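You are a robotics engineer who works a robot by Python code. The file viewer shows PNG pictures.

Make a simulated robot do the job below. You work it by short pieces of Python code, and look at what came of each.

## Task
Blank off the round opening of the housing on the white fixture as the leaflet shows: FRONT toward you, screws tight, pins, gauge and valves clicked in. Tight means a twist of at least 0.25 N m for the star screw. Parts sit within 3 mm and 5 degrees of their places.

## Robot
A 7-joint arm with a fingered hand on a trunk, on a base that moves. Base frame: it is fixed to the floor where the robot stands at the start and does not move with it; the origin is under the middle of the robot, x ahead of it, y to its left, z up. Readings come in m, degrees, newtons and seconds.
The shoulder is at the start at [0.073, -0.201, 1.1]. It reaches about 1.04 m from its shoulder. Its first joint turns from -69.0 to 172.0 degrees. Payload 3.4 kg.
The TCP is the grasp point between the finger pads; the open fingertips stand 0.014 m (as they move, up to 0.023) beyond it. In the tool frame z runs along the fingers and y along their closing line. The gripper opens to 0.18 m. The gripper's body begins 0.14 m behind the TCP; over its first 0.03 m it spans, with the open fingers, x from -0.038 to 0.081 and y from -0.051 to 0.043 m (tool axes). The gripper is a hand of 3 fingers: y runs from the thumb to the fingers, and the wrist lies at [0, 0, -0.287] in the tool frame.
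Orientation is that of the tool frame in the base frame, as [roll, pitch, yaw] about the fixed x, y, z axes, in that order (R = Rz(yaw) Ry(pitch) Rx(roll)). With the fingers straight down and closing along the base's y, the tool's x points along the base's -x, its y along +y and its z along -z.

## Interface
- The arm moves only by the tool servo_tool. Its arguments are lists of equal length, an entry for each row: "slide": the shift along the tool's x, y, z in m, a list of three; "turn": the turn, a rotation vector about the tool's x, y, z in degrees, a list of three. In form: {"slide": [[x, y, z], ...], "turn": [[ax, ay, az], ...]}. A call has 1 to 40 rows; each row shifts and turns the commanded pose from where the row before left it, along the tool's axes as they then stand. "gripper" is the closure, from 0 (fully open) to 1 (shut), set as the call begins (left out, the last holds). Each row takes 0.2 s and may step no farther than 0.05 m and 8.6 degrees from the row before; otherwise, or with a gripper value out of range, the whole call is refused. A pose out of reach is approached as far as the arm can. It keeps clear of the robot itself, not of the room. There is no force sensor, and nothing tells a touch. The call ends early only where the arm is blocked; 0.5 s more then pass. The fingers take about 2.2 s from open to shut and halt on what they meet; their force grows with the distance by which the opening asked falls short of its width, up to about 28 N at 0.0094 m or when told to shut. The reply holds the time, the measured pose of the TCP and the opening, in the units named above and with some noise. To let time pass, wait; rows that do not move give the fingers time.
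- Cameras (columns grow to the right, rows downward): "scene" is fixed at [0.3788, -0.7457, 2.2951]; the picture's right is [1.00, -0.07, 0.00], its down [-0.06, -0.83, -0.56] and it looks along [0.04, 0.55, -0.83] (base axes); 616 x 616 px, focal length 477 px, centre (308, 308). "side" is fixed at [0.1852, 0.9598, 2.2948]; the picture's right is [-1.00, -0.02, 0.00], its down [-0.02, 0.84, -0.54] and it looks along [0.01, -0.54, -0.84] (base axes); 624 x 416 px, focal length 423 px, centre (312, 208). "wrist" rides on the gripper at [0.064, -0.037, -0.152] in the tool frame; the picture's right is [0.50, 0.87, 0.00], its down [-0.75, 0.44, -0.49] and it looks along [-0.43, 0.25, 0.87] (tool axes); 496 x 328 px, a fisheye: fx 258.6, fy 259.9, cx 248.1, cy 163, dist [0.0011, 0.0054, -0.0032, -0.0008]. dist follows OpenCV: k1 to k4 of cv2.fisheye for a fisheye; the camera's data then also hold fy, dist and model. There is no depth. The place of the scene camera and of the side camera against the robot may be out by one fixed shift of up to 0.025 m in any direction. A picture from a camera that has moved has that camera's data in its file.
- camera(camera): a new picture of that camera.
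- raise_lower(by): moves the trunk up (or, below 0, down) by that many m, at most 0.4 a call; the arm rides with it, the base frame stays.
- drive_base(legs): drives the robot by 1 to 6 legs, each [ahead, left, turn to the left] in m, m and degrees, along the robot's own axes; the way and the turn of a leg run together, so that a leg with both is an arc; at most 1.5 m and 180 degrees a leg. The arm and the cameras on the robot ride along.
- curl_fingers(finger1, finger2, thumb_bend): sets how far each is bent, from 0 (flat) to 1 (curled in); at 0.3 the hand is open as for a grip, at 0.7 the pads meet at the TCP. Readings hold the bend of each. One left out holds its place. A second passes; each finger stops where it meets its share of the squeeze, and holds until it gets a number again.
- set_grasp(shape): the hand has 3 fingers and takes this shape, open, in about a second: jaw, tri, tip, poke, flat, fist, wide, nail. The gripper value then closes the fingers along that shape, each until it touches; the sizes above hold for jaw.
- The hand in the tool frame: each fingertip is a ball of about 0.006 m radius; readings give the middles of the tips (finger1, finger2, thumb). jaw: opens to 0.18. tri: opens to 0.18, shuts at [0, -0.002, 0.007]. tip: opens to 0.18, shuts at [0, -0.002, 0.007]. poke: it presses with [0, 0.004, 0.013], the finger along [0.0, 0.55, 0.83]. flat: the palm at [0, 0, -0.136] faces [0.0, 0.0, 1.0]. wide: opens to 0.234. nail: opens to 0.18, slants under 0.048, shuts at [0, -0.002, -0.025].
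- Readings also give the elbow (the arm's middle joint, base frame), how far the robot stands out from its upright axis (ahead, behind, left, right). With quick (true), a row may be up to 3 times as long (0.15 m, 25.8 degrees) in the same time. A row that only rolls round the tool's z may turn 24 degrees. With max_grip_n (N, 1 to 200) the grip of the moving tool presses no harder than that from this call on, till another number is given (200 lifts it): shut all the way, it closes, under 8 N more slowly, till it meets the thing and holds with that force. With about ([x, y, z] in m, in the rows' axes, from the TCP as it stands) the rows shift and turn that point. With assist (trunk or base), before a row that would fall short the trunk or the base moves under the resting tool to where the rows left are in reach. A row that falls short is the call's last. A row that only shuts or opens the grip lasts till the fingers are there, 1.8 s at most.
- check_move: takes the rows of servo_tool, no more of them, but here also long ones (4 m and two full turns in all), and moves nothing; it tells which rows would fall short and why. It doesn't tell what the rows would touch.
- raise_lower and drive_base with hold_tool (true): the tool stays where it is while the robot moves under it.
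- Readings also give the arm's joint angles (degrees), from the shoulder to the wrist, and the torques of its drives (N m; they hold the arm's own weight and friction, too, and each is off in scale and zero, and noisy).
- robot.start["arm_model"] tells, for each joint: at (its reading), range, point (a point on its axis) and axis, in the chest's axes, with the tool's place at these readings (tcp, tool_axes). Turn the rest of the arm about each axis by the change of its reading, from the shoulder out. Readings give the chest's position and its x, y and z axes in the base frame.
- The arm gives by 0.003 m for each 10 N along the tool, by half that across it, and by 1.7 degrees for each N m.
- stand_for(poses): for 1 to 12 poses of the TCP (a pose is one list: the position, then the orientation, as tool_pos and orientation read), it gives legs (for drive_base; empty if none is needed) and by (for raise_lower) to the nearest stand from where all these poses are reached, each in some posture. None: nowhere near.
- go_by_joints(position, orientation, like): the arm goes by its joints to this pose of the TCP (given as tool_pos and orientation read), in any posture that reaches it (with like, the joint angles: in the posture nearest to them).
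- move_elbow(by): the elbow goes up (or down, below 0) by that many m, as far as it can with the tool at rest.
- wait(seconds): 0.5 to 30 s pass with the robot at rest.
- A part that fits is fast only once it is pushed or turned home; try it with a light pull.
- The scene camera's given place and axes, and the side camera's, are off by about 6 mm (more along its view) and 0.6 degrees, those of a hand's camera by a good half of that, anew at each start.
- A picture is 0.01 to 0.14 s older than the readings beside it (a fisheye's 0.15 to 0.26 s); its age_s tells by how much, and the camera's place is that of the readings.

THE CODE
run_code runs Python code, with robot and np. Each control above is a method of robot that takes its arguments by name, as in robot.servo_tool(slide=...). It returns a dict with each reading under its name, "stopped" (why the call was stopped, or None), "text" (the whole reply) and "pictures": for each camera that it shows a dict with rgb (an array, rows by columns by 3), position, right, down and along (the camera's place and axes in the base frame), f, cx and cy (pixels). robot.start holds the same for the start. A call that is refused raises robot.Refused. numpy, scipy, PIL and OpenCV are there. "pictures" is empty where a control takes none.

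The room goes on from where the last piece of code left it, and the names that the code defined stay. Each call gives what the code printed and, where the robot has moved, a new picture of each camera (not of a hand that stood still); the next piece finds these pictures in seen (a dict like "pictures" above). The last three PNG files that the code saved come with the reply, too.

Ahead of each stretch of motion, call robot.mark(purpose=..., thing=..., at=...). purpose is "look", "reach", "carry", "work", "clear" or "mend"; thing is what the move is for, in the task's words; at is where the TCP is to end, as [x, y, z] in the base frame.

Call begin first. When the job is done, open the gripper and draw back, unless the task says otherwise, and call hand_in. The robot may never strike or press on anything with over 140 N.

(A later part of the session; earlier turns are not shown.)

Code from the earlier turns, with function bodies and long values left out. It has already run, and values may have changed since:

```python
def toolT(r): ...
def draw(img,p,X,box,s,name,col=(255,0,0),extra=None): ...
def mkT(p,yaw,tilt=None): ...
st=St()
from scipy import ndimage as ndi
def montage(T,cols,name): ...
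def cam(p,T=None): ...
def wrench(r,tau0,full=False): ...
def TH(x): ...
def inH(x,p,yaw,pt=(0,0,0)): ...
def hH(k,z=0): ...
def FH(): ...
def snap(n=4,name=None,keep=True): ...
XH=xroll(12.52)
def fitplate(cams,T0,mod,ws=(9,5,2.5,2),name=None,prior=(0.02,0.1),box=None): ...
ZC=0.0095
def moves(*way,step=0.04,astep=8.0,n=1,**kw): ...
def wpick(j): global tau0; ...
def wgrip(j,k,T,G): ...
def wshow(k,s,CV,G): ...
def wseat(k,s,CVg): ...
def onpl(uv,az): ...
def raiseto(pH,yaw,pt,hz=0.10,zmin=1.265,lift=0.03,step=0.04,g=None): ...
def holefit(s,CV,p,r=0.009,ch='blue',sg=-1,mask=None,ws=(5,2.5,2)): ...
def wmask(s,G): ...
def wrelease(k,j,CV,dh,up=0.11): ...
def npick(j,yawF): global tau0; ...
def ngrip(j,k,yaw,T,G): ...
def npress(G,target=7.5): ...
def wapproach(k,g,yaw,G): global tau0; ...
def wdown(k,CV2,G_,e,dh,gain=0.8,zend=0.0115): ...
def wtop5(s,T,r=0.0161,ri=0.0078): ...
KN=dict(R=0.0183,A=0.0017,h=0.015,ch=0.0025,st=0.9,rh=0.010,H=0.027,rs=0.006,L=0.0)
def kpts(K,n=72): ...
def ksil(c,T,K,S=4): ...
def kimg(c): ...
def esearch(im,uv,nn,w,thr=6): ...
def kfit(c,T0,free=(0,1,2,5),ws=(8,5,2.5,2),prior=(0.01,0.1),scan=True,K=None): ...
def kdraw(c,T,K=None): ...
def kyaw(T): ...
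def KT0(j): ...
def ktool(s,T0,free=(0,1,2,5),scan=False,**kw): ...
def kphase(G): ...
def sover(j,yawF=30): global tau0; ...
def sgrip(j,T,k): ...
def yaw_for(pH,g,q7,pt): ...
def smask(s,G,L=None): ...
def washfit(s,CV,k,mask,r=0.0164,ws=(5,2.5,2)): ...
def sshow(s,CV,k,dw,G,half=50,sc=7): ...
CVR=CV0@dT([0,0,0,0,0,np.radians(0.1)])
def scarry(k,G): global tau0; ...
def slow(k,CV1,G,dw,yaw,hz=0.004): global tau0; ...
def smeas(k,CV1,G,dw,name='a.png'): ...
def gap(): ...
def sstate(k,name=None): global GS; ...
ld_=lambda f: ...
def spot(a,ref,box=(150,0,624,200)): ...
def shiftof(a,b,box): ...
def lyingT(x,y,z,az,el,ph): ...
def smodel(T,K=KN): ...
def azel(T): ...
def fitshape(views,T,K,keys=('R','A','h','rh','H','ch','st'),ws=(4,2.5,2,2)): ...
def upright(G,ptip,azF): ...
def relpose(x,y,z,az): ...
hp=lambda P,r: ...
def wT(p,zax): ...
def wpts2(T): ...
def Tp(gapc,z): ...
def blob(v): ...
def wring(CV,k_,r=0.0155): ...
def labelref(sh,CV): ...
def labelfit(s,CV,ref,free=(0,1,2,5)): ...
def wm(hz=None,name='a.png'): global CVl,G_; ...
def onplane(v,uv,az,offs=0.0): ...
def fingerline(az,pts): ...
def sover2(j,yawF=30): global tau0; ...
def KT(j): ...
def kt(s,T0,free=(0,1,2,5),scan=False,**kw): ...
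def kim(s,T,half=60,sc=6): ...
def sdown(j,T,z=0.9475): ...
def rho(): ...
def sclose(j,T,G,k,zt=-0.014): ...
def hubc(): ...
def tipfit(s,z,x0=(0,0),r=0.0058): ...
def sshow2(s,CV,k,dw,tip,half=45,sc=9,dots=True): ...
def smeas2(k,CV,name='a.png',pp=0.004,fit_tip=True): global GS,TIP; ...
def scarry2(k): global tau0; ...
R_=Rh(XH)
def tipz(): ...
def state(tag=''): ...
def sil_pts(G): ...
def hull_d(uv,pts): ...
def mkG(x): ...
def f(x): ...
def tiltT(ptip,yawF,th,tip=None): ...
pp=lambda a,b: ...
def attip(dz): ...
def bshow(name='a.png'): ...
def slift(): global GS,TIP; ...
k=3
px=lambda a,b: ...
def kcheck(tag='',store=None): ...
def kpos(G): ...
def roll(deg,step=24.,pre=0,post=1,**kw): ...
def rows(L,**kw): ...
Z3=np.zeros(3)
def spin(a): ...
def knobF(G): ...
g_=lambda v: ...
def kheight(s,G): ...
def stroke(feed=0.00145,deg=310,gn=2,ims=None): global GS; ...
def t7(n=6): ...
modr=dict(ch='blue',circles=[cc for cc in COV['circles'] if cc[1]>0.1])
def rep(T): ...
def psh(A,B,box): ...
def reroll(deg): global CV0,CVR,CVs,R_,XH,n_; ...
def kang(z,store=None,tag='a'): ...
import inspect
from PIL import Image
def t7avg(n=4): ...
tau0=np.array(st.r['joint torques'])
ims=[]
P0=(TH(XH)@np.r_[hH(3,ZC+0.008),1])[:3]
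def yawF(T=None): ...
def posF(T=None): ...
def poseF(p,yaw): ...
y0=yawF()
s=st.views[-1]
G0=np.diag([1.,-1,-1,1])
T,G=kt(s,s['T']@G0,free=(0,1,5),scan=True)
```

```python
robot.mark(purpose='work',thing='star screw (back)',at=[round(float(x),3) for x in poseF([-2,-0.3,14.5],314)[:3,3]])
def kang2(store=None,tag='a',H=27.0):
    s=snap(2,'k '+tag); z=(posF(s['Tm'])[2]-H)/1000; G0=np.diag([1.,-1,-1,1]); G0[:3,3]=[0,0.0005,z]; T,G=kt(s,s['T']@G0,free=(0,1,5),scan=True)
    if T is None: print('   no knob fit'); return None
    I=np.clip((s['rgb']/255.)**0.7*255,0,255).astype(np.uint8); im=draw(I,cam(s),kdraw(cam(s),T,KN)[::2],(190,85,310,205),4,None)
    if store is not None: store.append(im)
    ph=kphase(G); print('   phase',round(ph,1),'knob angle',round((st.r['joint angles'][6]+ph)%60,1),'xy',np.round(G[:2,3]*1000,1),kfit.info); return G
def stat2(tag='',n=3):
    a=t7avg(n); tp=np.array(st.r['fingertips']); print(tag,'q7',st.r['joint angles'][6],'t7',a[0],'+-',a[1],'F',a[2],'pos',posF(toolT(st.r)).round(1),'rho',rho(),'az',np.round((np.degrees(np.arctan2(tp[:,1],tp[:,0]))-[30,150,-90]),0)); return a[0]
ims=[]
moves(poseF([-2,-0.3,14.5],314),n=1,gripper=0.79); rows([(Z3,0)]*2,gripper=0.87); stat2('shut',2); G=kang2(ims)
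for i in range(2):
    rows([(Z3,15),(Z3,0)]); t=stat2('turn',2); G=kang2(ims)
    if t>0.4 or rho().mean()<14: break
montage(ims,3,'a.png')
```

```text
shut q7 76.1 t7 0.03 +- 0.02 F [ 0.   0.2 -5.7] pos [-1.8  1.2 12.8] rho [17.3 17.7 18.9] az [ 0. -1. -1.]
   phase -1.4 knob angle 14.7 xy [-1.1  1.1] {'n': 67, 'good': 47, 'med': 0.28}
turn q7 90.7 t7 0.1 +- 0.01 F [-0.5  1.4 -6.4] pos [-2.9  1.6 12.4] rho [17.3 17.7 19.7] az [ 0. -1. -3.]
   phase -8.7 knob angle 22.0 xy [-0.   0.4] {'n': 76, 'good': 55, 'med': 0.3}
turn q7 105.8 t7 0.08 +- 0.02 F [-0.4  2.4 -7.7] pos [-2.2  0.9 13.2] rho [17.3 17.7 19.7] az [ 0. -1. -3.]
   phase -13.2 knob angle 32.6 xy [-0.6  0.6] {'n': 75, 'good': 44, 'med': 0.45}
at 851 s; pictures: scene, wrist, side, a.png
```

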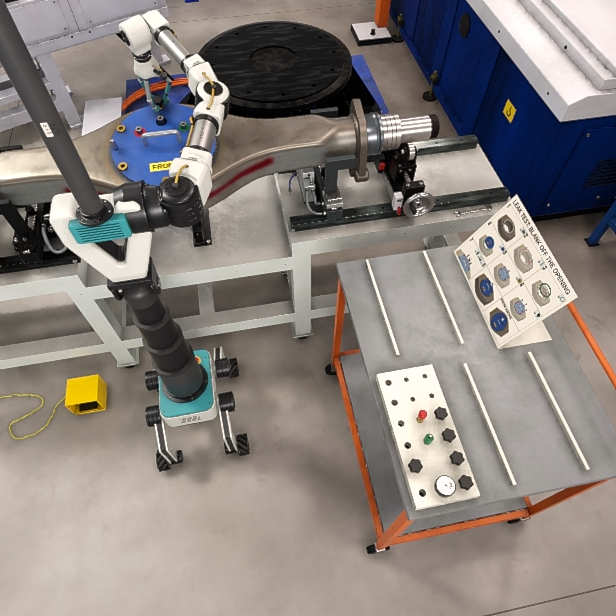

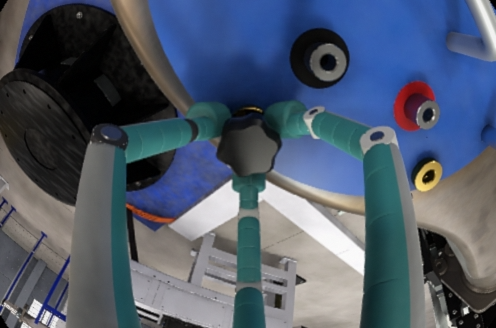

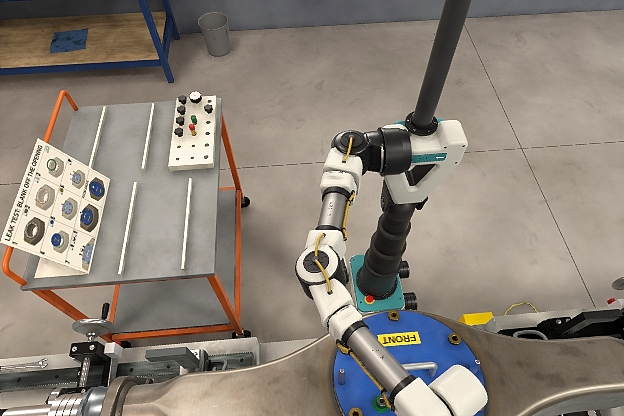

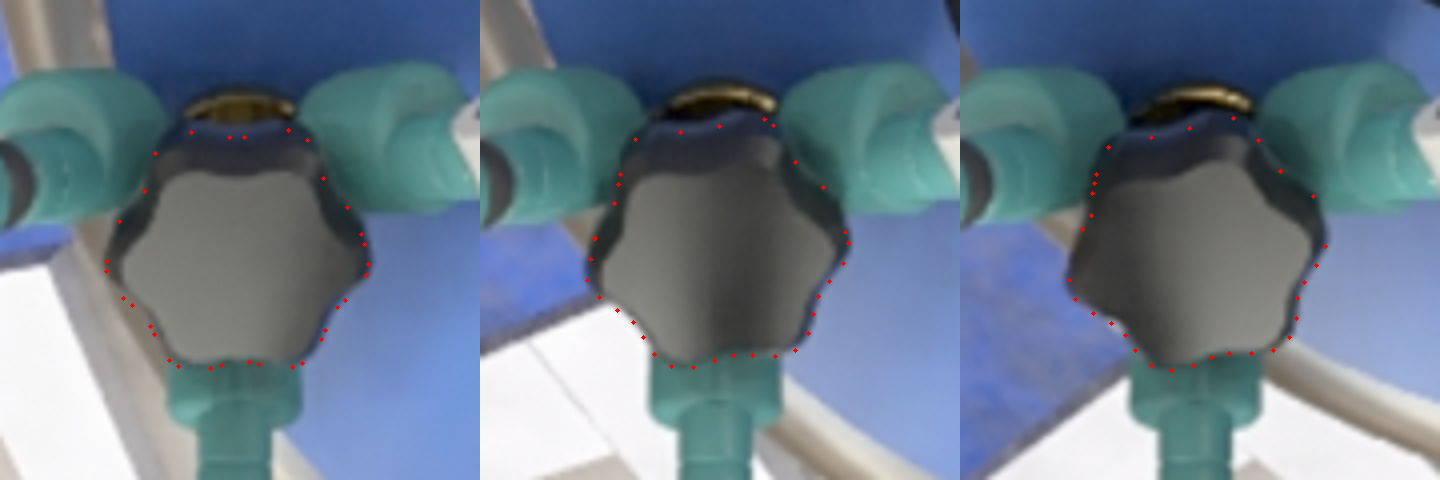

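```python
ims=[]
for i in range(4):
    rows([(Z3,15 if i<2 else 10),(Z3,0)]); t=stat2('turn',2); G=kang2(ims)
    if t>0.4 or rho().mean()<14: break
montage(ims,2,'a.png')
```

```text
turn q7 120.6 t7 0.085 +- 0.025 F [-0.1  2.8 -7.6] pos [-1.   1.1 12.5] rho [18.5 18.6 17.8] az [-1.  0.  0.]
   phase -17.0 knob angle 43.6 xy [-1.4  0.6] {'n': 71, 'good': 42, 'med': 0.33}
turn q7 135.6 t7 0.115 +- 0.015 F [ 0.8  3.2 -6.6] pos [-1.4  1.3 11. ] rho [18.5 18.6 19.4] az [-1.  0.  1.]
   phase -17.6 knob angle 58.0 xy [ 0.  -0.3] {'n': 57, 'good': 41, 'med': 0.33}
turn q7 145.3 t7 0.08 +- 0.01 F [ 1.2  2.  -6.4] pos [-1.   0.7 11.2] rho [18.5 18.6 18. ] az [-1.  0. -1.]
   phase -20.1 knob angle 5.2 xy [ 0.2 -0.2] {'n': 46, 'good': 37, 'med': 0.21}
turn q7 155.7 t7 0.075 +- 0.005 F [ 1.6  1.5 -7.6] pos [-2.8  2.3 12.5] rho [18.5 17.3 19. ] az [-1.  1. -1.]
   phase -17.1 knob angle 18.6 xy [-0.2 -0.6] {'n': 39, 'good': 24, 'med': 0.3}
at 866 s; pictures: scene, wrist, side, a.png
```

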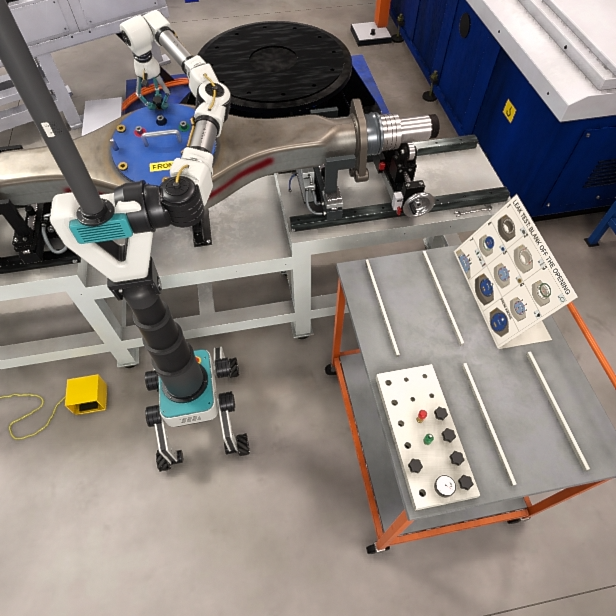

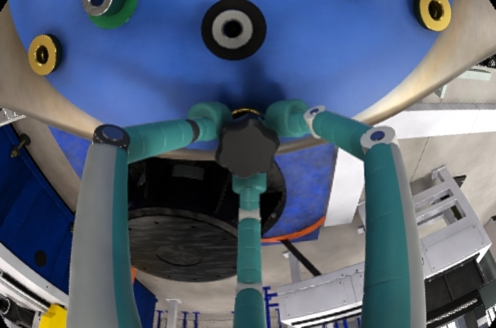

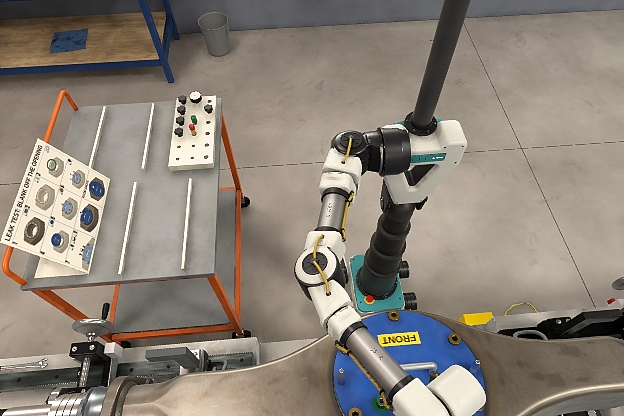

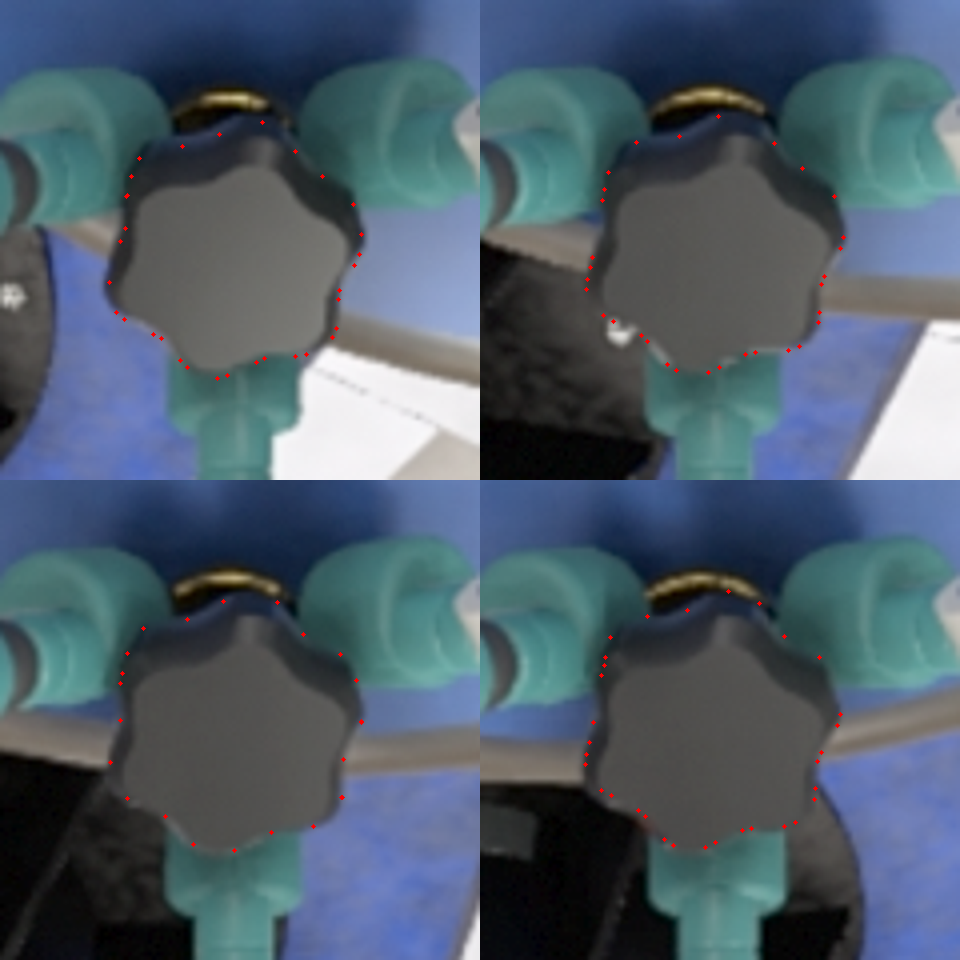

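```python
ims=[]
rows([(Z3,0),(Z3,-10)]+spin(-101.4-155.7+10)+[(Z3,0)]*2,gripper=0.76); stat2('open',1); G=kang2(ims)
rows([(Z3,kphase(G))]+[(Z3,0)]*2,gripper=0.87); stat2('shut',1)
for i in range(5):
    rows([(Z3,20),(Z3,0)]); t=stat2('turn',2); G=kang2(ims)
    if t>0.18 or rho().mean()<14 or G is None or not(-24<kphase(G)<5): break
montage(ims,3,'a.png')
```

```text
open q7 -101.1 t7 0.06 +- 0.0 F [0.2 0.  0.1] pos [-2.5 -0.5 14.4] rho [28.5 26.9 28.3] az [ 1.  0. -1.]
   phase -1.9 knob angle 17.0 xy [-1.5  2.4] {'n': 90, 'good': 62, 'med': 0.39}
shut q7 -102.5 t7 0.0 +- 0.0 F [-0.8 -0.2 -8.4] pos [-1.4 -1.  15.6] rho [19.8 19.8 19.9] az [ 0. -2. -1.]
turn q7 -82.9 t7 0.095 +- 0.015 F [  0.1  -3.6 -10.9] pos [-0.9 -1.6 16.4] rho [20.2 19.5 20.1] az [-3. -3. -1.]
   phase -21.4 knob angle 15.7 xy [0.5 1.2] {'n': 68, 'good': 47, 'med': 0.27}
turn q7 -62.4 t7 -0.11 +- 0.06 F [ -2.5   3.6 -11.3] pos [-1.1 -0.1 17.1] rho [20.6 18.4 20.9] az [2. 3. 1.]
   phase 17.3 knob angle 14.9 xy [-0.6  0.2] {'n': 71, 'good': 51, 'med': 0.3}
at 883 s; pictures: scene, wrist, side, a.png
```

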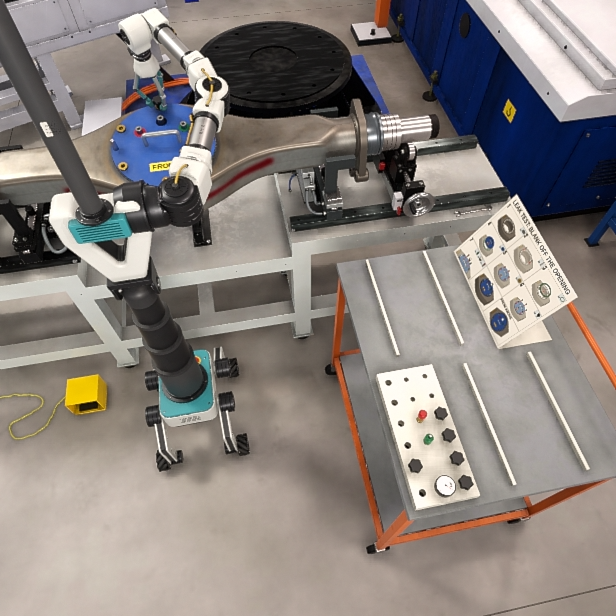

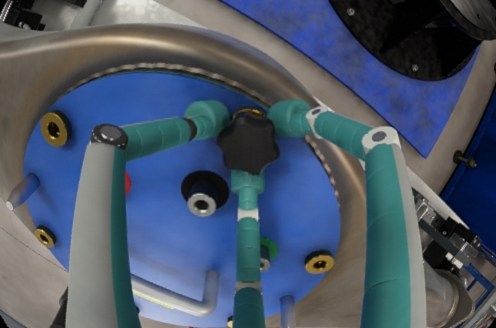

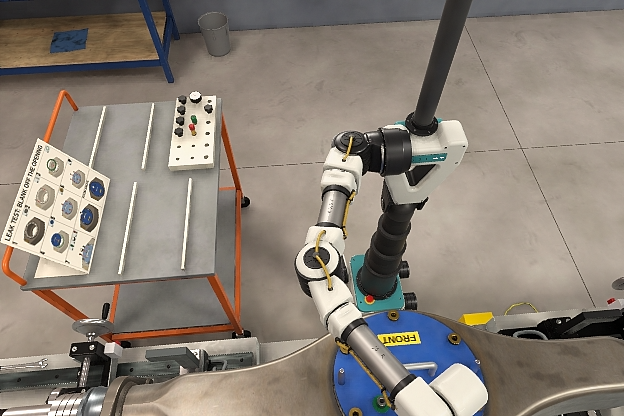

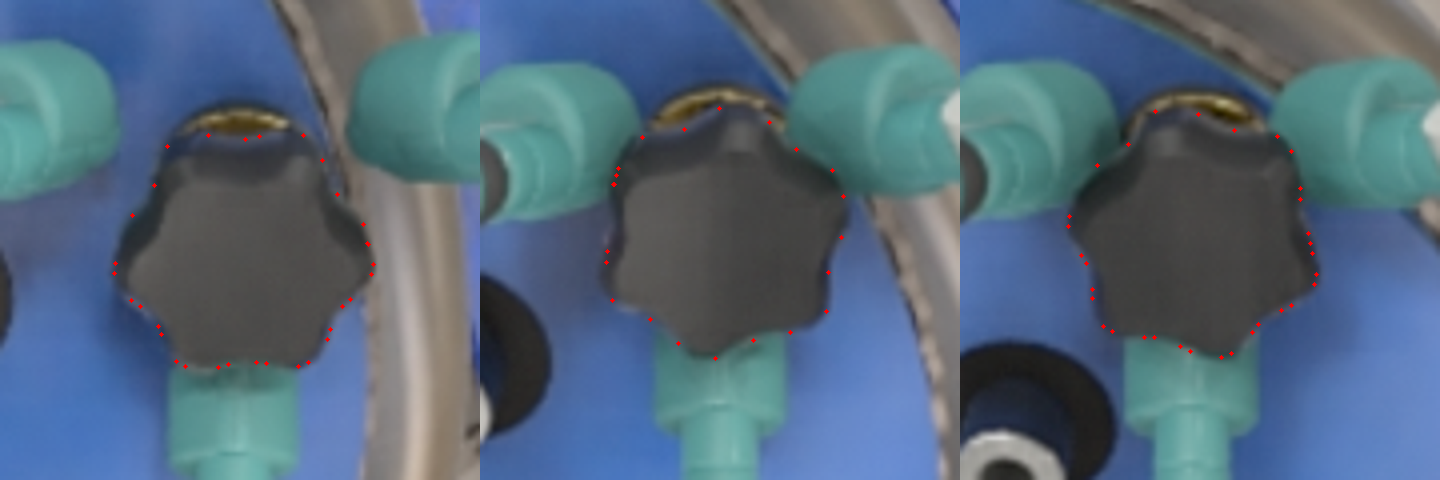

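```python
for r in st.log[-26:]:
    x,res=wrench(r,tau0); x6,res6=wrench(r,tau0,True)
    print(r['time_s'],np.round(np.array(r['joint torques'])-tau0,2),'F',(R_.T@x).round(1),'F6',(R_.T@x6[:3]).round(1),(R_.T@x6[3:]).round(2),'pos',posF(toolT(r)).round(1),r['orientation'][:2],r['chest position'])
```

```text
847.3 [ 3.66 -1.3   2.02  0.35  0.46  0.39  0.07] F [-0.3  1.3 -6.1] F6 [ 2.4 -2.9 -6.3] [1.22 0.81 0.08] pos [-2.9  1.6 12.4] [-174.1, 11.3] [-0.1053, 0.1404, 1.391]
849.6 [ 4.24 -0.58  2.73  0.74  0.72  0.73  0.03] F [-0.6  2.6 -8.1] F6 [ 0.6  0.9 -8.2] [0.49 0.36 0.04] pos [-2.4  1.3 13. ] [-176.9, 12.5] [-0.1054, 0.1409, 1.391]
850.0 [ 4.47 -0.91  2.31  0.46  0.78  0.7   0.06] F [-0.4  2.6 -7.9] F6 [ 1.6 -1.5 -8. ] [1.19 0.55 0.07] pos [-2.3  0.9 13.1] [-176.9, 12.5] [-0.1053, 0.1409, 1.391]
850.4 [ 4.47 -1.11  2.14  0.33  0.67  0.66  0.02] F [-0.5  2.3 -7.6] F6 [ 2.  -3.  -7.8] [1.53 0.75 0.03] pos [-2.2  0.9 13.2] [-177.1, 12.4] [-0.1052, 0.1409, 1.391]
855.3 [ 5.56 -3.24  3.27  0.91  0.72  0.5   0.13] F [-0.1  1.7 -9. ] F6 [ 5.6 -5.7 -9.7] [2.15 1.76 0.12] pos [-2.1  1.1  9.9] [179.0, 12.4] [-0.1048, 0.1411, 1.391]
855.8 [ 4.59 -2.9   2.41  1.16  0.91  0.74  0.02] F [ 0.2  2.9 -7.8] F6 [ 4.6 -2.8 -8.4] [1.64 1.37 0.01] pos [-0.8  1.  12.4] [179.2, 12.5] [-0.1049, 0.1411, 1.391]
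856.2 [ 4.27 -2.63  2.35  1.04  0.71  0.78  0.07] F [-0.3  2.7 -7.4] F6 [ 4.3 -2.5 -8. ] [1.51 1.43 0.07] pos [-1.   1.1 12.5] [179.2, 12.4] [-0.1049, 0.1411, 1.391]
858.8 [ 3.35 -2.87  2.3   1.66  1.14  0.85  0.07] F [ 0.9  3.8 -6.8] F6 [ 4.1  1.3 -7.3] [0.7  0.98 0.07] pos [-1.4  1.5 10.7] [176.2, 12.1] [-0.1048, 0.1413, 1.391]
859.3 [ 3.66 -3.3   1.78  0.83  1.01  0.73  0.09] F [ 0.8  3.2 -6.3] F6 [ 5.7 -4.9 -6.8] [2.33 1.46 0.09] pos [-1.2  1.3 11. ] [176.1, 12.0] [-0.1047, 0.141, 1.391]
859.7 [ 3.94 -3.2   2.06  1.34  1.01  0.72  0.06] F [ 0.8  3.1 -6.8] F6 [ 5.  -1.9 -7.4] [1.45 1.32 0.06] pos [-1.4  1.3 11. ] [176.1, 12.0] [-0.1047, 0.141, 1.391]
862.0 [ 3.92 -4.84  2.87  1.36  1.38  0.76  0.08] F [ 1.8  3.8 -7.4] F6 [ 7.9 -5.9 -8.1] [2.8  1.84 0.09] pos [-0.1  1.2 12.1] [174.4, 11.0] [-0.1044, 0.1413, 1.391]
862.4 [ 3.97 -3.94  2.42  1.38  0.97  0.46  0.05] F [ 1.2  2.3 -6.6] F6 [ 6.3 -3.9 -7.3] [1.77 1.58 0.05] pos [-0.6  1.1 12.1] [174.3, 11.1] [-0.1043, 0.1416, 1.3905]
862.8 [ 3.9  -3.92  2.42  1.21  0.8   0.31  0.03] F [ 1.1  1.6 -6.2] F6 [ 6.4 -5.  -7. ] [1.91 1.66 0.03] pos [-1.   0.7 11.2] [174.3, 11.1] [-0.1043, 0.1414, 1.3905]
864.2 [ 5.2  -4.53  3.51  2.04  1.15  0.36  0.08] F [ 1.6  2.2 -8.7] F6 [ 6.9 -2.4 -9.5] [1.28 1.68 0.08] pos [-0.3  1.8 10.1] [172.0, 10.1] [-0.1038, 0.1417, 1.3904]
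864.7 [ 5.39 -4.16  2.71  1.41  1.    0.12  0.04] F [ 1.6  1.3 -7.9] F6 [ 6.9 -5.4 -8.6] [1.91 1.63 0.04] pos [-2.8  2.2 12.2] [171.8, 10.0] [-0.1039, 0.1415, 1.3905]
865.1 [ 4.43 -3.88  3.07  1.64  1.06  0.25  0.03] F [ 1.6  1.8 -7.4] F6 [ 6.  -2.8 -8.1] [1.3  1.35 0.03] pos [-2.8  2.3 12.5] [171.8, 10.0] [-0.1039, 0.1415, 1.3905]
872.8 [-0.92 -0.36  0.35 -0.69  0.14 -0.01 -0.03] F [0.5 0.2 0.6] F6 [ 1.1 -4.8  0.9] [ 1.49  0.12 -0.03] pos [-2.6 -0.4 14.4] [171.8, -9.6] [-0.1067, 0.1378, 1.3906]
873.1 [-0.41 -0.99  0.48 -0.83  0.04  0.    0.02] F [0.2 0.  0.1] F6 [ 2.5 -7.4  0.2] [2.15 0.63 0.03] pos [-2.5 -0.5 14.4] [171.8, -9.6] [-0.1067, 0.1378, 1.3906]
875.5 [ 6.47 -1.02  2.85 -0.87  0.42  0.05  0.  ] F [-0.6 -0.3 -9.3] F6 [ 2.8 -9.9 -9.3] [2.79 0.98 0.01] pos [-0.9 -1.1 15.6] [171.5, -9.1] [-0.1056, 0.1412, 1.3902]
875.9 [ 5.39 -0.79  3.2  -0.39  0.29  0.09 -0.04] F [-0.8 -0.2 -8.4] F6 [ 1.9 -6.4 -8.6] [ 1.77  0.79 -0.04] pos [-1.4 -1.  15.6] [171.5, -9.1] [-0.1056, 0.1412, 1.3902]
877.0 [ 9.31  0.45  4.87 -0.29  0.15 -1.02  0.02] F [ -0.2  -4.3 -12.5] F6 [ -0.3  -4.2 -12.4] [-0.01 -0.02  0.02] pos [-1.1 -2.2 16.2] [175.3, -11.3] [-0.1053, 0.1411, 1.3901]
877.7 [ 8.12 -0.48  4.06 -0.82  0.19 -1.02  0.04] F [  0.3  -4.  -10.5] F6 [  1.9  -9.2 -10.4] [1.51 0.44 0.04] pos [-0.9 -1.8 17. ] [175.3, -11.4] [-0.1051, 0.141, 1.3902]
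878.7 [ 8.63 -0.45  4.07 -0.5   0.24 -0.76  0.07] F [ -0.2  -3.2 -11.4] F6 [  1.6  -7.2 -11.4] [1.16 0.52 0.07] pos [-0.9 -1.6 16.4] [175.3, -11.4] [-0.1051, 0.1412, 1.3901]
881.2 [ 6.96  0.4   3.19  0.04  0.63  1.16 -0.14] F [ -2.4   3.2 -12. ] F6 [ -0.7  -1.4 -12.1] [ 1.32  0.52 -0.13] pos [ 0.1  1.3 17.6] [179.4, -12.6] [-0.1067, 0.1421, 1.3909]
881.8 [ 6.6  -0.57  3.45  0.04  0.64  1.29 -0.09] F [ -2.4   3.6 -11.8] F6 [  1.1  -3.6 -12.1] [ 2.07  1.08 -0.08] pos [-1.   0.2 16.7] [179.4, -12.5] [-0.1067, 0.142, 1.3908]
882.6 [ 5.97  0.14  2.65 -0.1   0.58  1.3  -0.21] F [ -2.5   3.6 -10.7] F6 [ -0.2  -2.7 -10.8] [ 1.82  0.69 -0.2 ] pos [-1.1 -0.1 17.1] [179.4, -12.5] [-0.1067, 0.1418, 1.3909]
at 883 s; pictures: none, as the robot has not moved
```

```python
ims=[]
rows([(Z3,17),(Z3,0),(Z3,0)]); stat2('groove',1)
rows([(Z3,0)]*3,gripper=0.895); stat2('squeeze',2)
if rho().mean()>14:
  for i in range(3):
    rows([(Z3,8),(Z3,0)]); t=stat2('turn',2); G=kang2(ims)
    if t>0.45 or rho().mean()<14 or G is None: break
montage(ims,3,'a.png')
```

```text
groove q7 -45.4 t7 0.0 +- 0.0 F [ -1.1  -0.1 -10.1] pos [-1.2 -0.6 17.1] rho [20.  18.8 19.6] az [1. 2. 0.]
squeeze q7 -45.5 t7 0.045 +- 0.015 F [ -1.6  -0.  -13.2] pos [-1.7  0.5 15.4] rho [16.6 16.4 18. ] az [-1.  1.  1.]
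turn q7 -37.7 t7 0.095 +- 0.045 F [ -2.8  -2.2 -13.6] pos [-0.8 -0.3 16.3] rho [17.  17.2 18.3] az [ 1.  0. -0.]
   phase -11.5 knob angle 10.8 xy [0.  0.1] {'n': 63, 'good': 47, 'med': 0.2}
turn q7 -29.9 t7 0.16 +- 0.01 F [ -4.   -3.4 -17.2] pos [-3.  -1.7 15.7] rho [17.1 17.2 18.3] az [-6.  0. -1.]
   phase -20.7 knob angle 9.4 xy [0.5 0.7] {'n': 65, 'good': 49, 'med': 0.36}
turn q7 -21.7 t7 0.145 +- 0.005 F [ -5.1  -3.2 -17.8] pos [-3.1 -2.  14.1] rho [17.5 15.3 17.4] az [-5. -6. -1.]
   phase -21.8 knob angle 16.5 xy [1.4 0.3] {'n': 56, 'good': 50, 'med': 0.17}
at 899 s; pictures: scene, wrist, side, a.png
```

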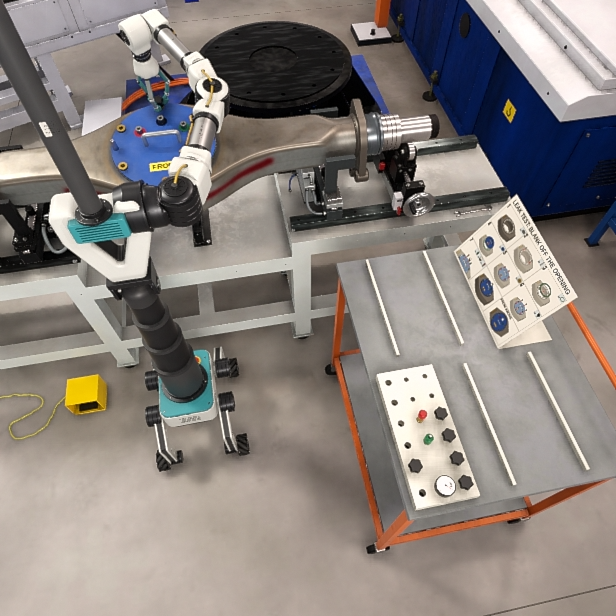

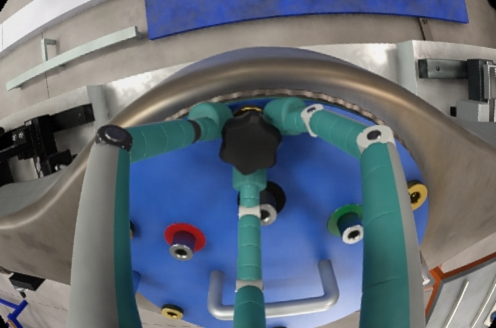

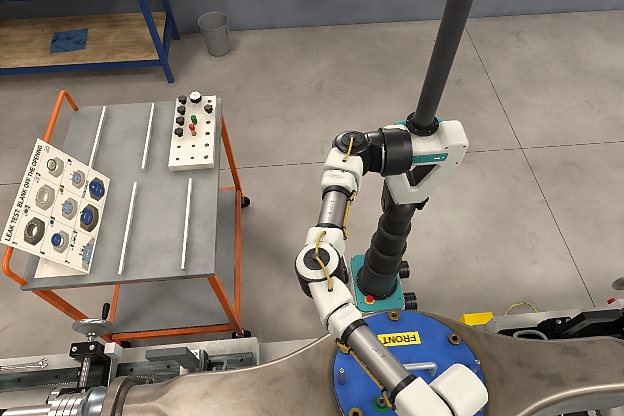

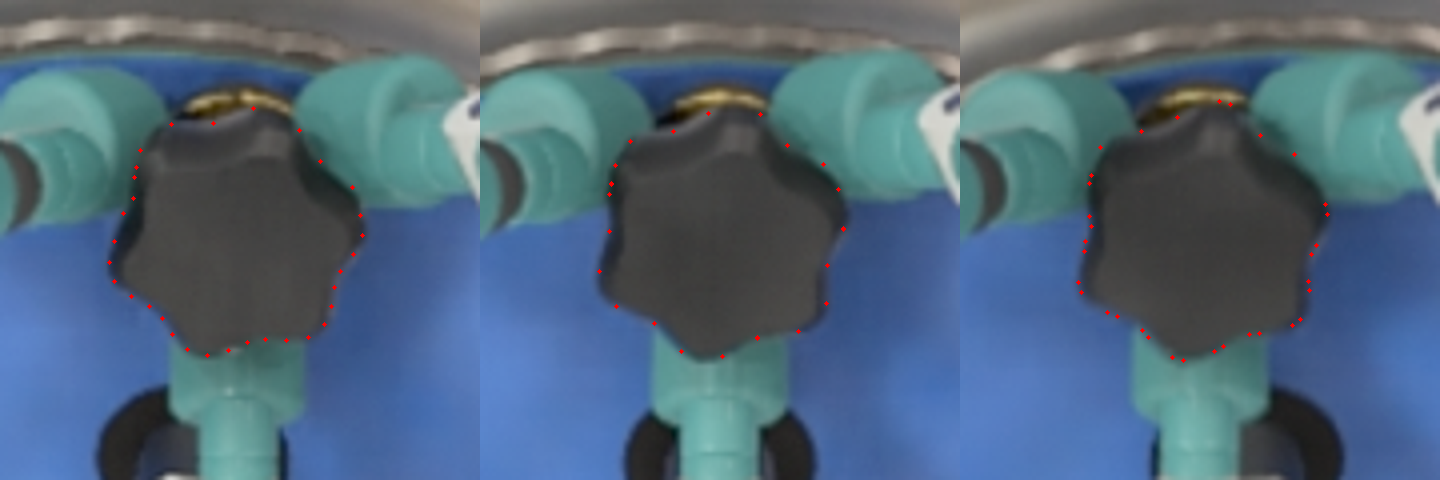

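```python
ims=[]
rows([(Z3,0),(Z3,-10),([0,0,0.0035],-12),([0,0,0.003],0),(Z3,0),(Z3,0)],gripper=0.76); stat2('open',1); G=kang2(ims); print(posF())
tau0=np.array(st.r['joint torques'])
rows([(Z3,kphase(G))]+[(Z3,0)]*2,gripper=0.83); stat2('shut',2); G=kang2(ims)
montage(ims,2,'a.png')
```

```text
Traceback (most recent call last):
  File "code350", line 3, in <module>
    rows([(Z3,0),(Z3,-10),([0,0,0.0035],-12),([0,0,0.003],0),(Z3,0),(Z3,0)],gripper=0.76); stat2('open',1); G=kang2(ims); print(posF())
    ~~~~^^^^^^^^^^^^^^^^^^^^^^^^^^^^^^^^^^^^^^^^^^^^^^^^^^^^^^^^^^^^^^^^^^^^^^^^^^^^^^^^^
  File "code312", line 7, in rows
    r=robot.servo_tool(slide=sl,turn=tu,**kw); st.r=r; st.log.append({k_:v for k_,v in r.items() if k_!='pictures'})
Refused: row 3 steps farther than a row can; nothing moved
at 900 s; pictures: scene, wrist, side
```

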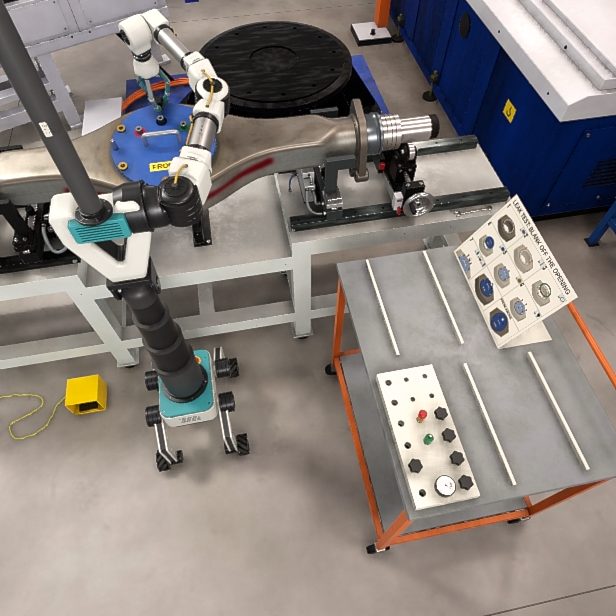

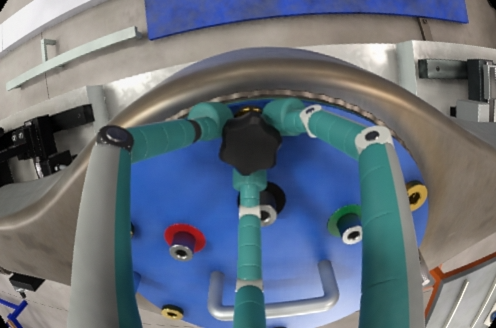

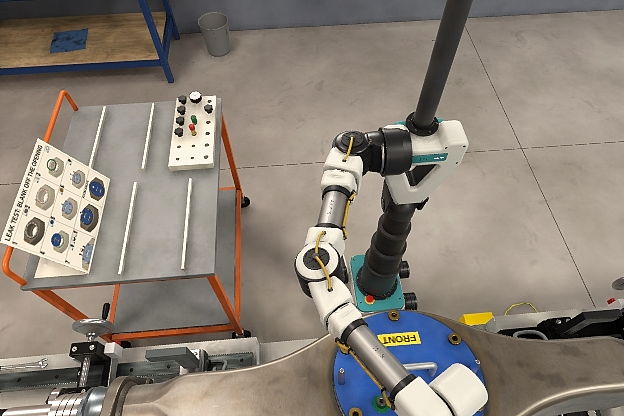

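```python
ims=[]
rows([(Z3,0),(Z3,0),([0,0,0.002],-7),([0,0,0.0025],-8),([0,0,0.002],-7),(Z3,0),(Z3,0)],gripper=0.76); stat2('open',1); G=kang2(ims); print(posF())
tau0=np.array(st.r['joint torques'])
rows([(Z3,kphase(G))]+[(Z3,0)]*2,gripper=0.83); stat2('shut',2); G=kang2(ims)
montage(ims,2,'a.png')
```

```text
open q7 -43.8 t7 0.1 +- 0.0 F [ 0.4 -0.3  0.5] pos [-2.1 -1.  22. ] rho [28.6 27.5 28.3] az [-1. -0.  1.]
   phase 2.5 knob angle 18.7 xy [-0.7  1.5] {'n': 108, 'good': 72, 'med': 0.39}
[-2.  -0.3 21. ]
shut q7 -41.6 t7 0.07 +- 0.03 F [ 0.6  1.  10.9] pos [-1.6 -0.9 24.9] rho [22.1 19.  19.6] az [ 2. -0.  0.]
   phase -2.2 knob angle 16.2 xy [1.2 0.6] {'n': 57, 'good': 46, 'med': 0.17}
at 908 s; pictures: scene, wrist, side, a.png
```

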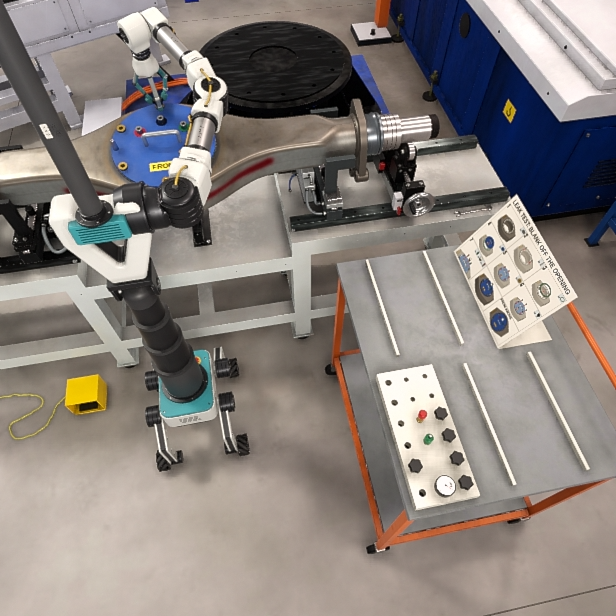

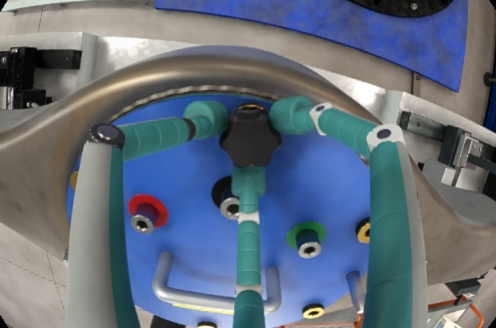

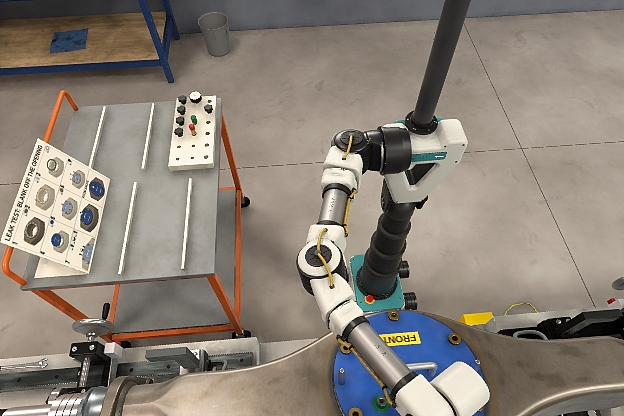

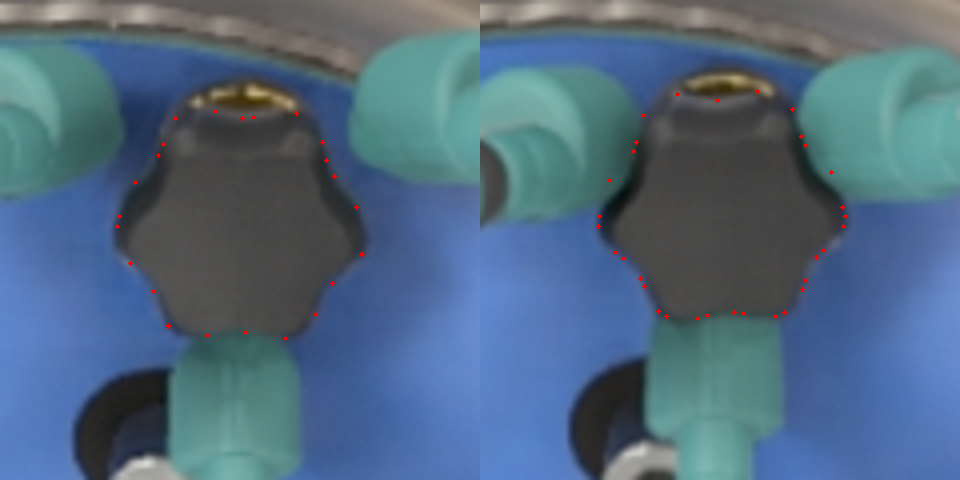

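```python
ims=[]
for i in range(6):
    rows([(Z3,10),(Z3,0)]); t=stat2('turn',2); G=kang2(ims)
    if t>0.5 or rho().mean()<16.5 or G is None or kphase(G)<-19 or kphase(G)>12: break
montage(ims,3,'a.png')
```

```text
turn q7 -31.8 t7 0.08 +- 0.02 F [-0.3 -0.9  5.3] pos [-2.8 -0.8 22.3] rho [23.2 20.8 20.9] az [-2. -0.  0.]
   phase -12.4 knob angle 15.8 xy [3.5 0.2] {'n': 61, 'good': 49, 'med': 0.21}
turn q7 -22.2 t7 0.065 +- 0.025 F [-2.7 -0.5  5.2] pos [-5.5 -0.6 24.4] rho [24.2 16.7 16.4] az [-11.  13.  -2.]
   phase -26.0 knob angle 11.8 xy [2.7 3.6] {'n': 65, 'good': 56, 'med': 0.19}
at 917 s; pictures: scene, wrist, side, a.png
```

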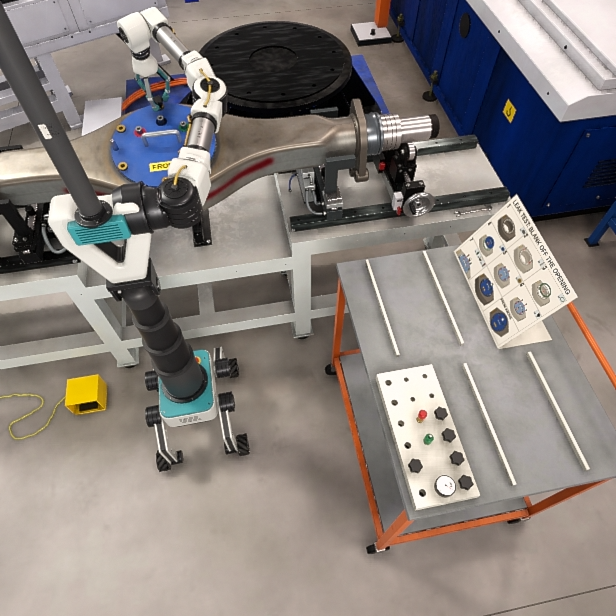

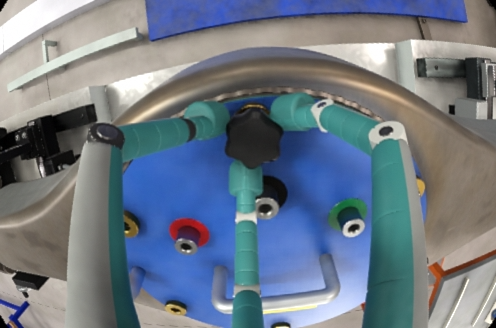

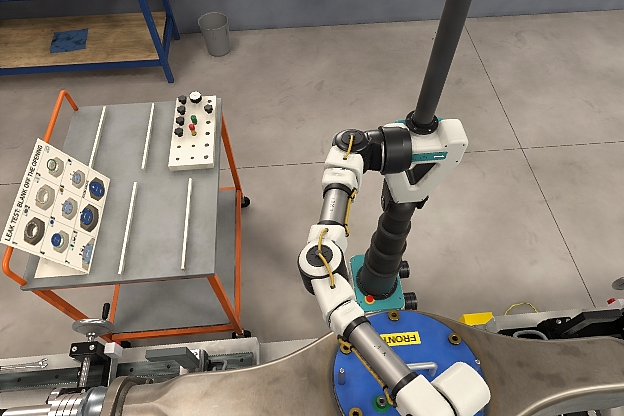

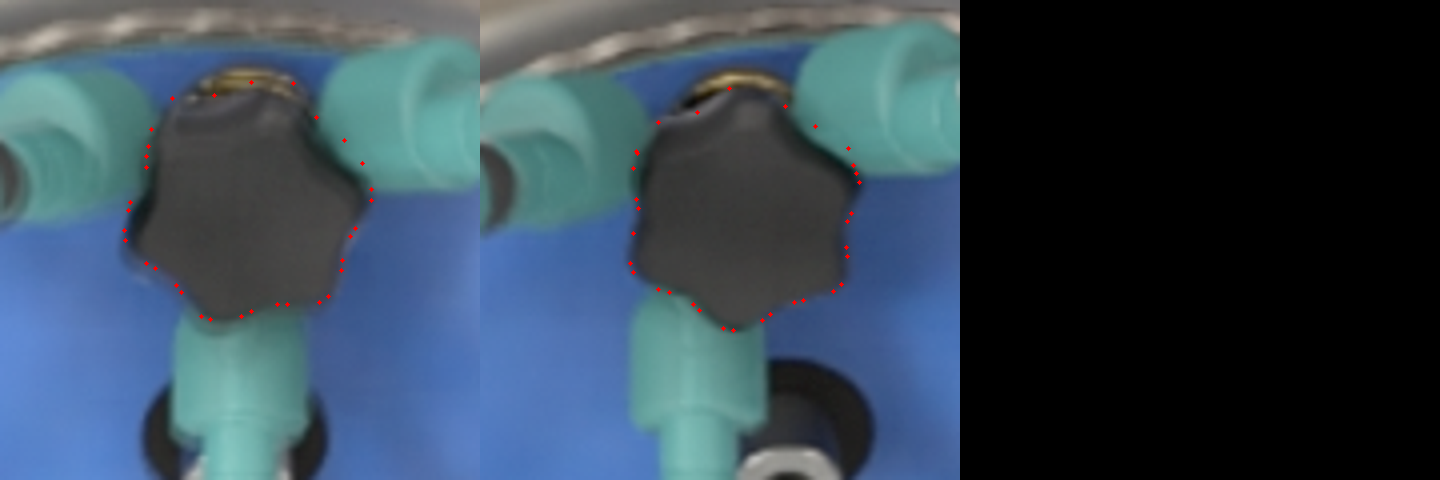

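```python
import cv2
fr=[];tt=[]
for i in range(14):
    r=robot.camera(camera='side'); fr.append(r['pictures']['side']['rgb'].astype(np.float32).mean(2)); tt.append(r.get('time_s'))
print(tt,list(r.keys()))
def flow(fr,box,sg=0.8):
    x0,y0,x1,y1=box; F=[ndi.gaussian_filter(f,sg)[y0:y1,x0:x1] for f in fr]; M=np.mean(F,0); gy,gx=np.gradient(M); A=np.c_[gx.ravel(),gy.ravel(),M.ravel(),np.ones(M.size)]
    return np.array([np.linalg.lstsq(A,(M-f).ravel(),rcond=None)[0][:2] for f in F])
for nm,b in [('label',(372,305,430,350)),('left body',(150,370,300,410)),('tray',(160,85,225,175)),('fixture',(60,300,130,360))]:
    d=flow(fr,b); print(nm,'std px',d.std(0).round(3)); print(np.round(d[:,1],2))
Image.fromarray(r['pictures']['side']['rgb']).resize((1248,832),Image.LANCZOS).save('a.png')
```

```text
[None, None, None, None, None, None, None, None, None, None, None, None, None, None] ['stopped', 'text', 'taken', 'pictures']
label std px [0.001 0.001]
[-0. -0.  0.  0. -0. -0.  0. -0. -0.  0.  0.  0. -0. -0.]
left body std px [0.003 0.001]
[-0. -0.  0. -0.  0. -0. -0.  0.  0.  0.  0.  0. -0. -0.]
tray std px [0. 0.]
[ 0.  0. -0. -0.  0. -0.  0. -0.  0. -0. -0.  0. -0. -0.]
fixture std px [0.001 0.001]
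[-0. -0.  0. -0.  0.  0. -0. -0.  0. -0.  0.  0. -0. -0.]
at 919 s; pictures: a.png
```

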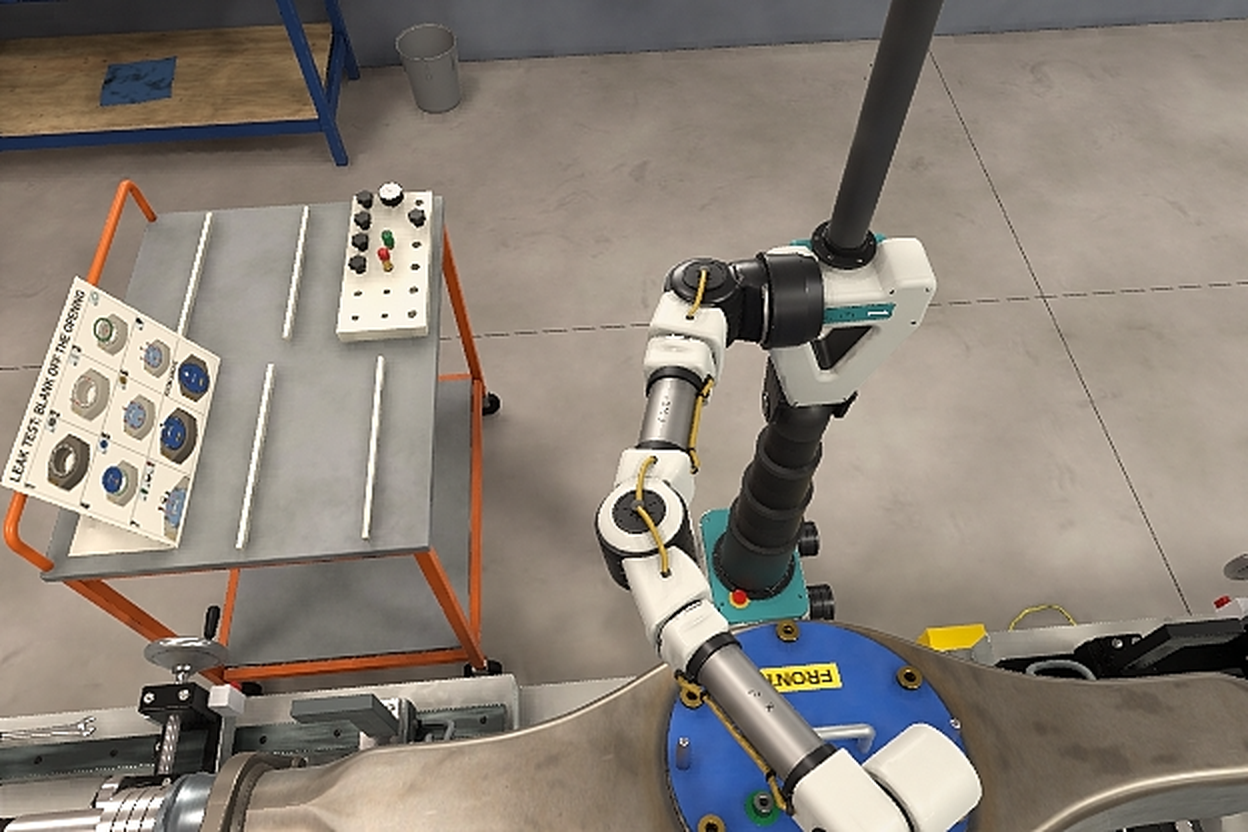

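```python
fr=[];fs=[];fw=[]
for i in range(8):
    r=robot.wait(seconds=0.5); st.r=r
    print(r['time_s'],posF(toolT(r)).round(1),FH().round(1),r['joint torques'][6],rho())
    fr.append(robot.camera(camera='side')['pictures']['side']['rgb'].astype(np.float32).mean(2)); fs.append(robot.camera(camera='scene')['pictures']['scene']['rgb'].astype(np.float32).mean(2)); fw.append(robot.camera(camera='wrist')['pictures']['wrist']['rgb'])
for nm,b in [('label',(395,305,470,350)),('left body',(150,370,300,410)),('tray',(160,85,225,175)),('fixture',(60,300,130,360))]:
    d=flow(fr,b); print(nm,'std px',d.std(0).round(3),np.round(d[:,1],2))
for nm,b in [('cover left',(105,115,150,175)),('end flange',(345,95,375,185)),('tray',(375,365,470,500))]:
    d=flow(fs,b); print(nm,'std px',d.std(0).round(3),np.round(d[:,1],2))
montage([np.array(Image.fromarray(f[85:205,190:310]).resize((360,360),Image.BICUBIC)) for f in fw],4,'a.png')
```

```text
919.1 [-5.  -1.  25.1] [-3.9 -1.3  8. ] 0.15 [24.7 17.9 18.6]
919.8 [-3.8 -2.2 24.6] [-4.7 -2.6  7.1] 0.13 [24.  17.9 18.5]
921.1 [-4.  -1.  24.6] [-3.1 -1.1  5.2] 0.16 [24.2 20.9 21. ]
922.3 [-3.8 -1.1 24.3] [-3.3 -1.9  5.1] 0.12 [25.1 21.1 21. ]
923.4 [-3.6 -1.1 24.1] [-2.1 -1.   4.6] 0.09 [25.1 22.8 22.1]
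924.8 [-3.6 -1.1 24.5] [-3.3 -1.4  5.4] 0.12 [24.  21.6 22.1]
926.1 [-3.5 -1.  24.1] [-3.3 -1.6  4.4] 0.11 [24.  22.1 21.5]
927.0 [-2.5 -0.8 21.8] [-2.9 -1.3  3.5] 0.14 [24.5 22.9 21.5]
label std px [0.012 0.007] [-0.    0.    0.01 -0.    0.01  0.   -0.   -0.02]
left body std px [0.011 0.005] [ 0.    0.    0.    0.   -0.01 -0.01  0.   -0.  ]
tray std px [0.003 0.001] [ 0.  0. -0.  0. -0. -0.  0.  0.]
fixture std px [0.004 0.004] [-0.   -0.    0.   -0.    0.01 -0.   -0.    0.  ]
cover left std px [0.009 0.012] [-0.01 -0.01 -0.01 -0.    0.    0.01  0.01  0.02]
end flange std px [0.003 0.003] [ 0.   -0.    0.   -0.   -0.01  0.    0.    0.  ]
tray std px [0.001 0.002] [-0. -0. -0. -0.  0.  0.  0. -0.]
at 928 s; pictures: scene, wrist, side, a.png
```

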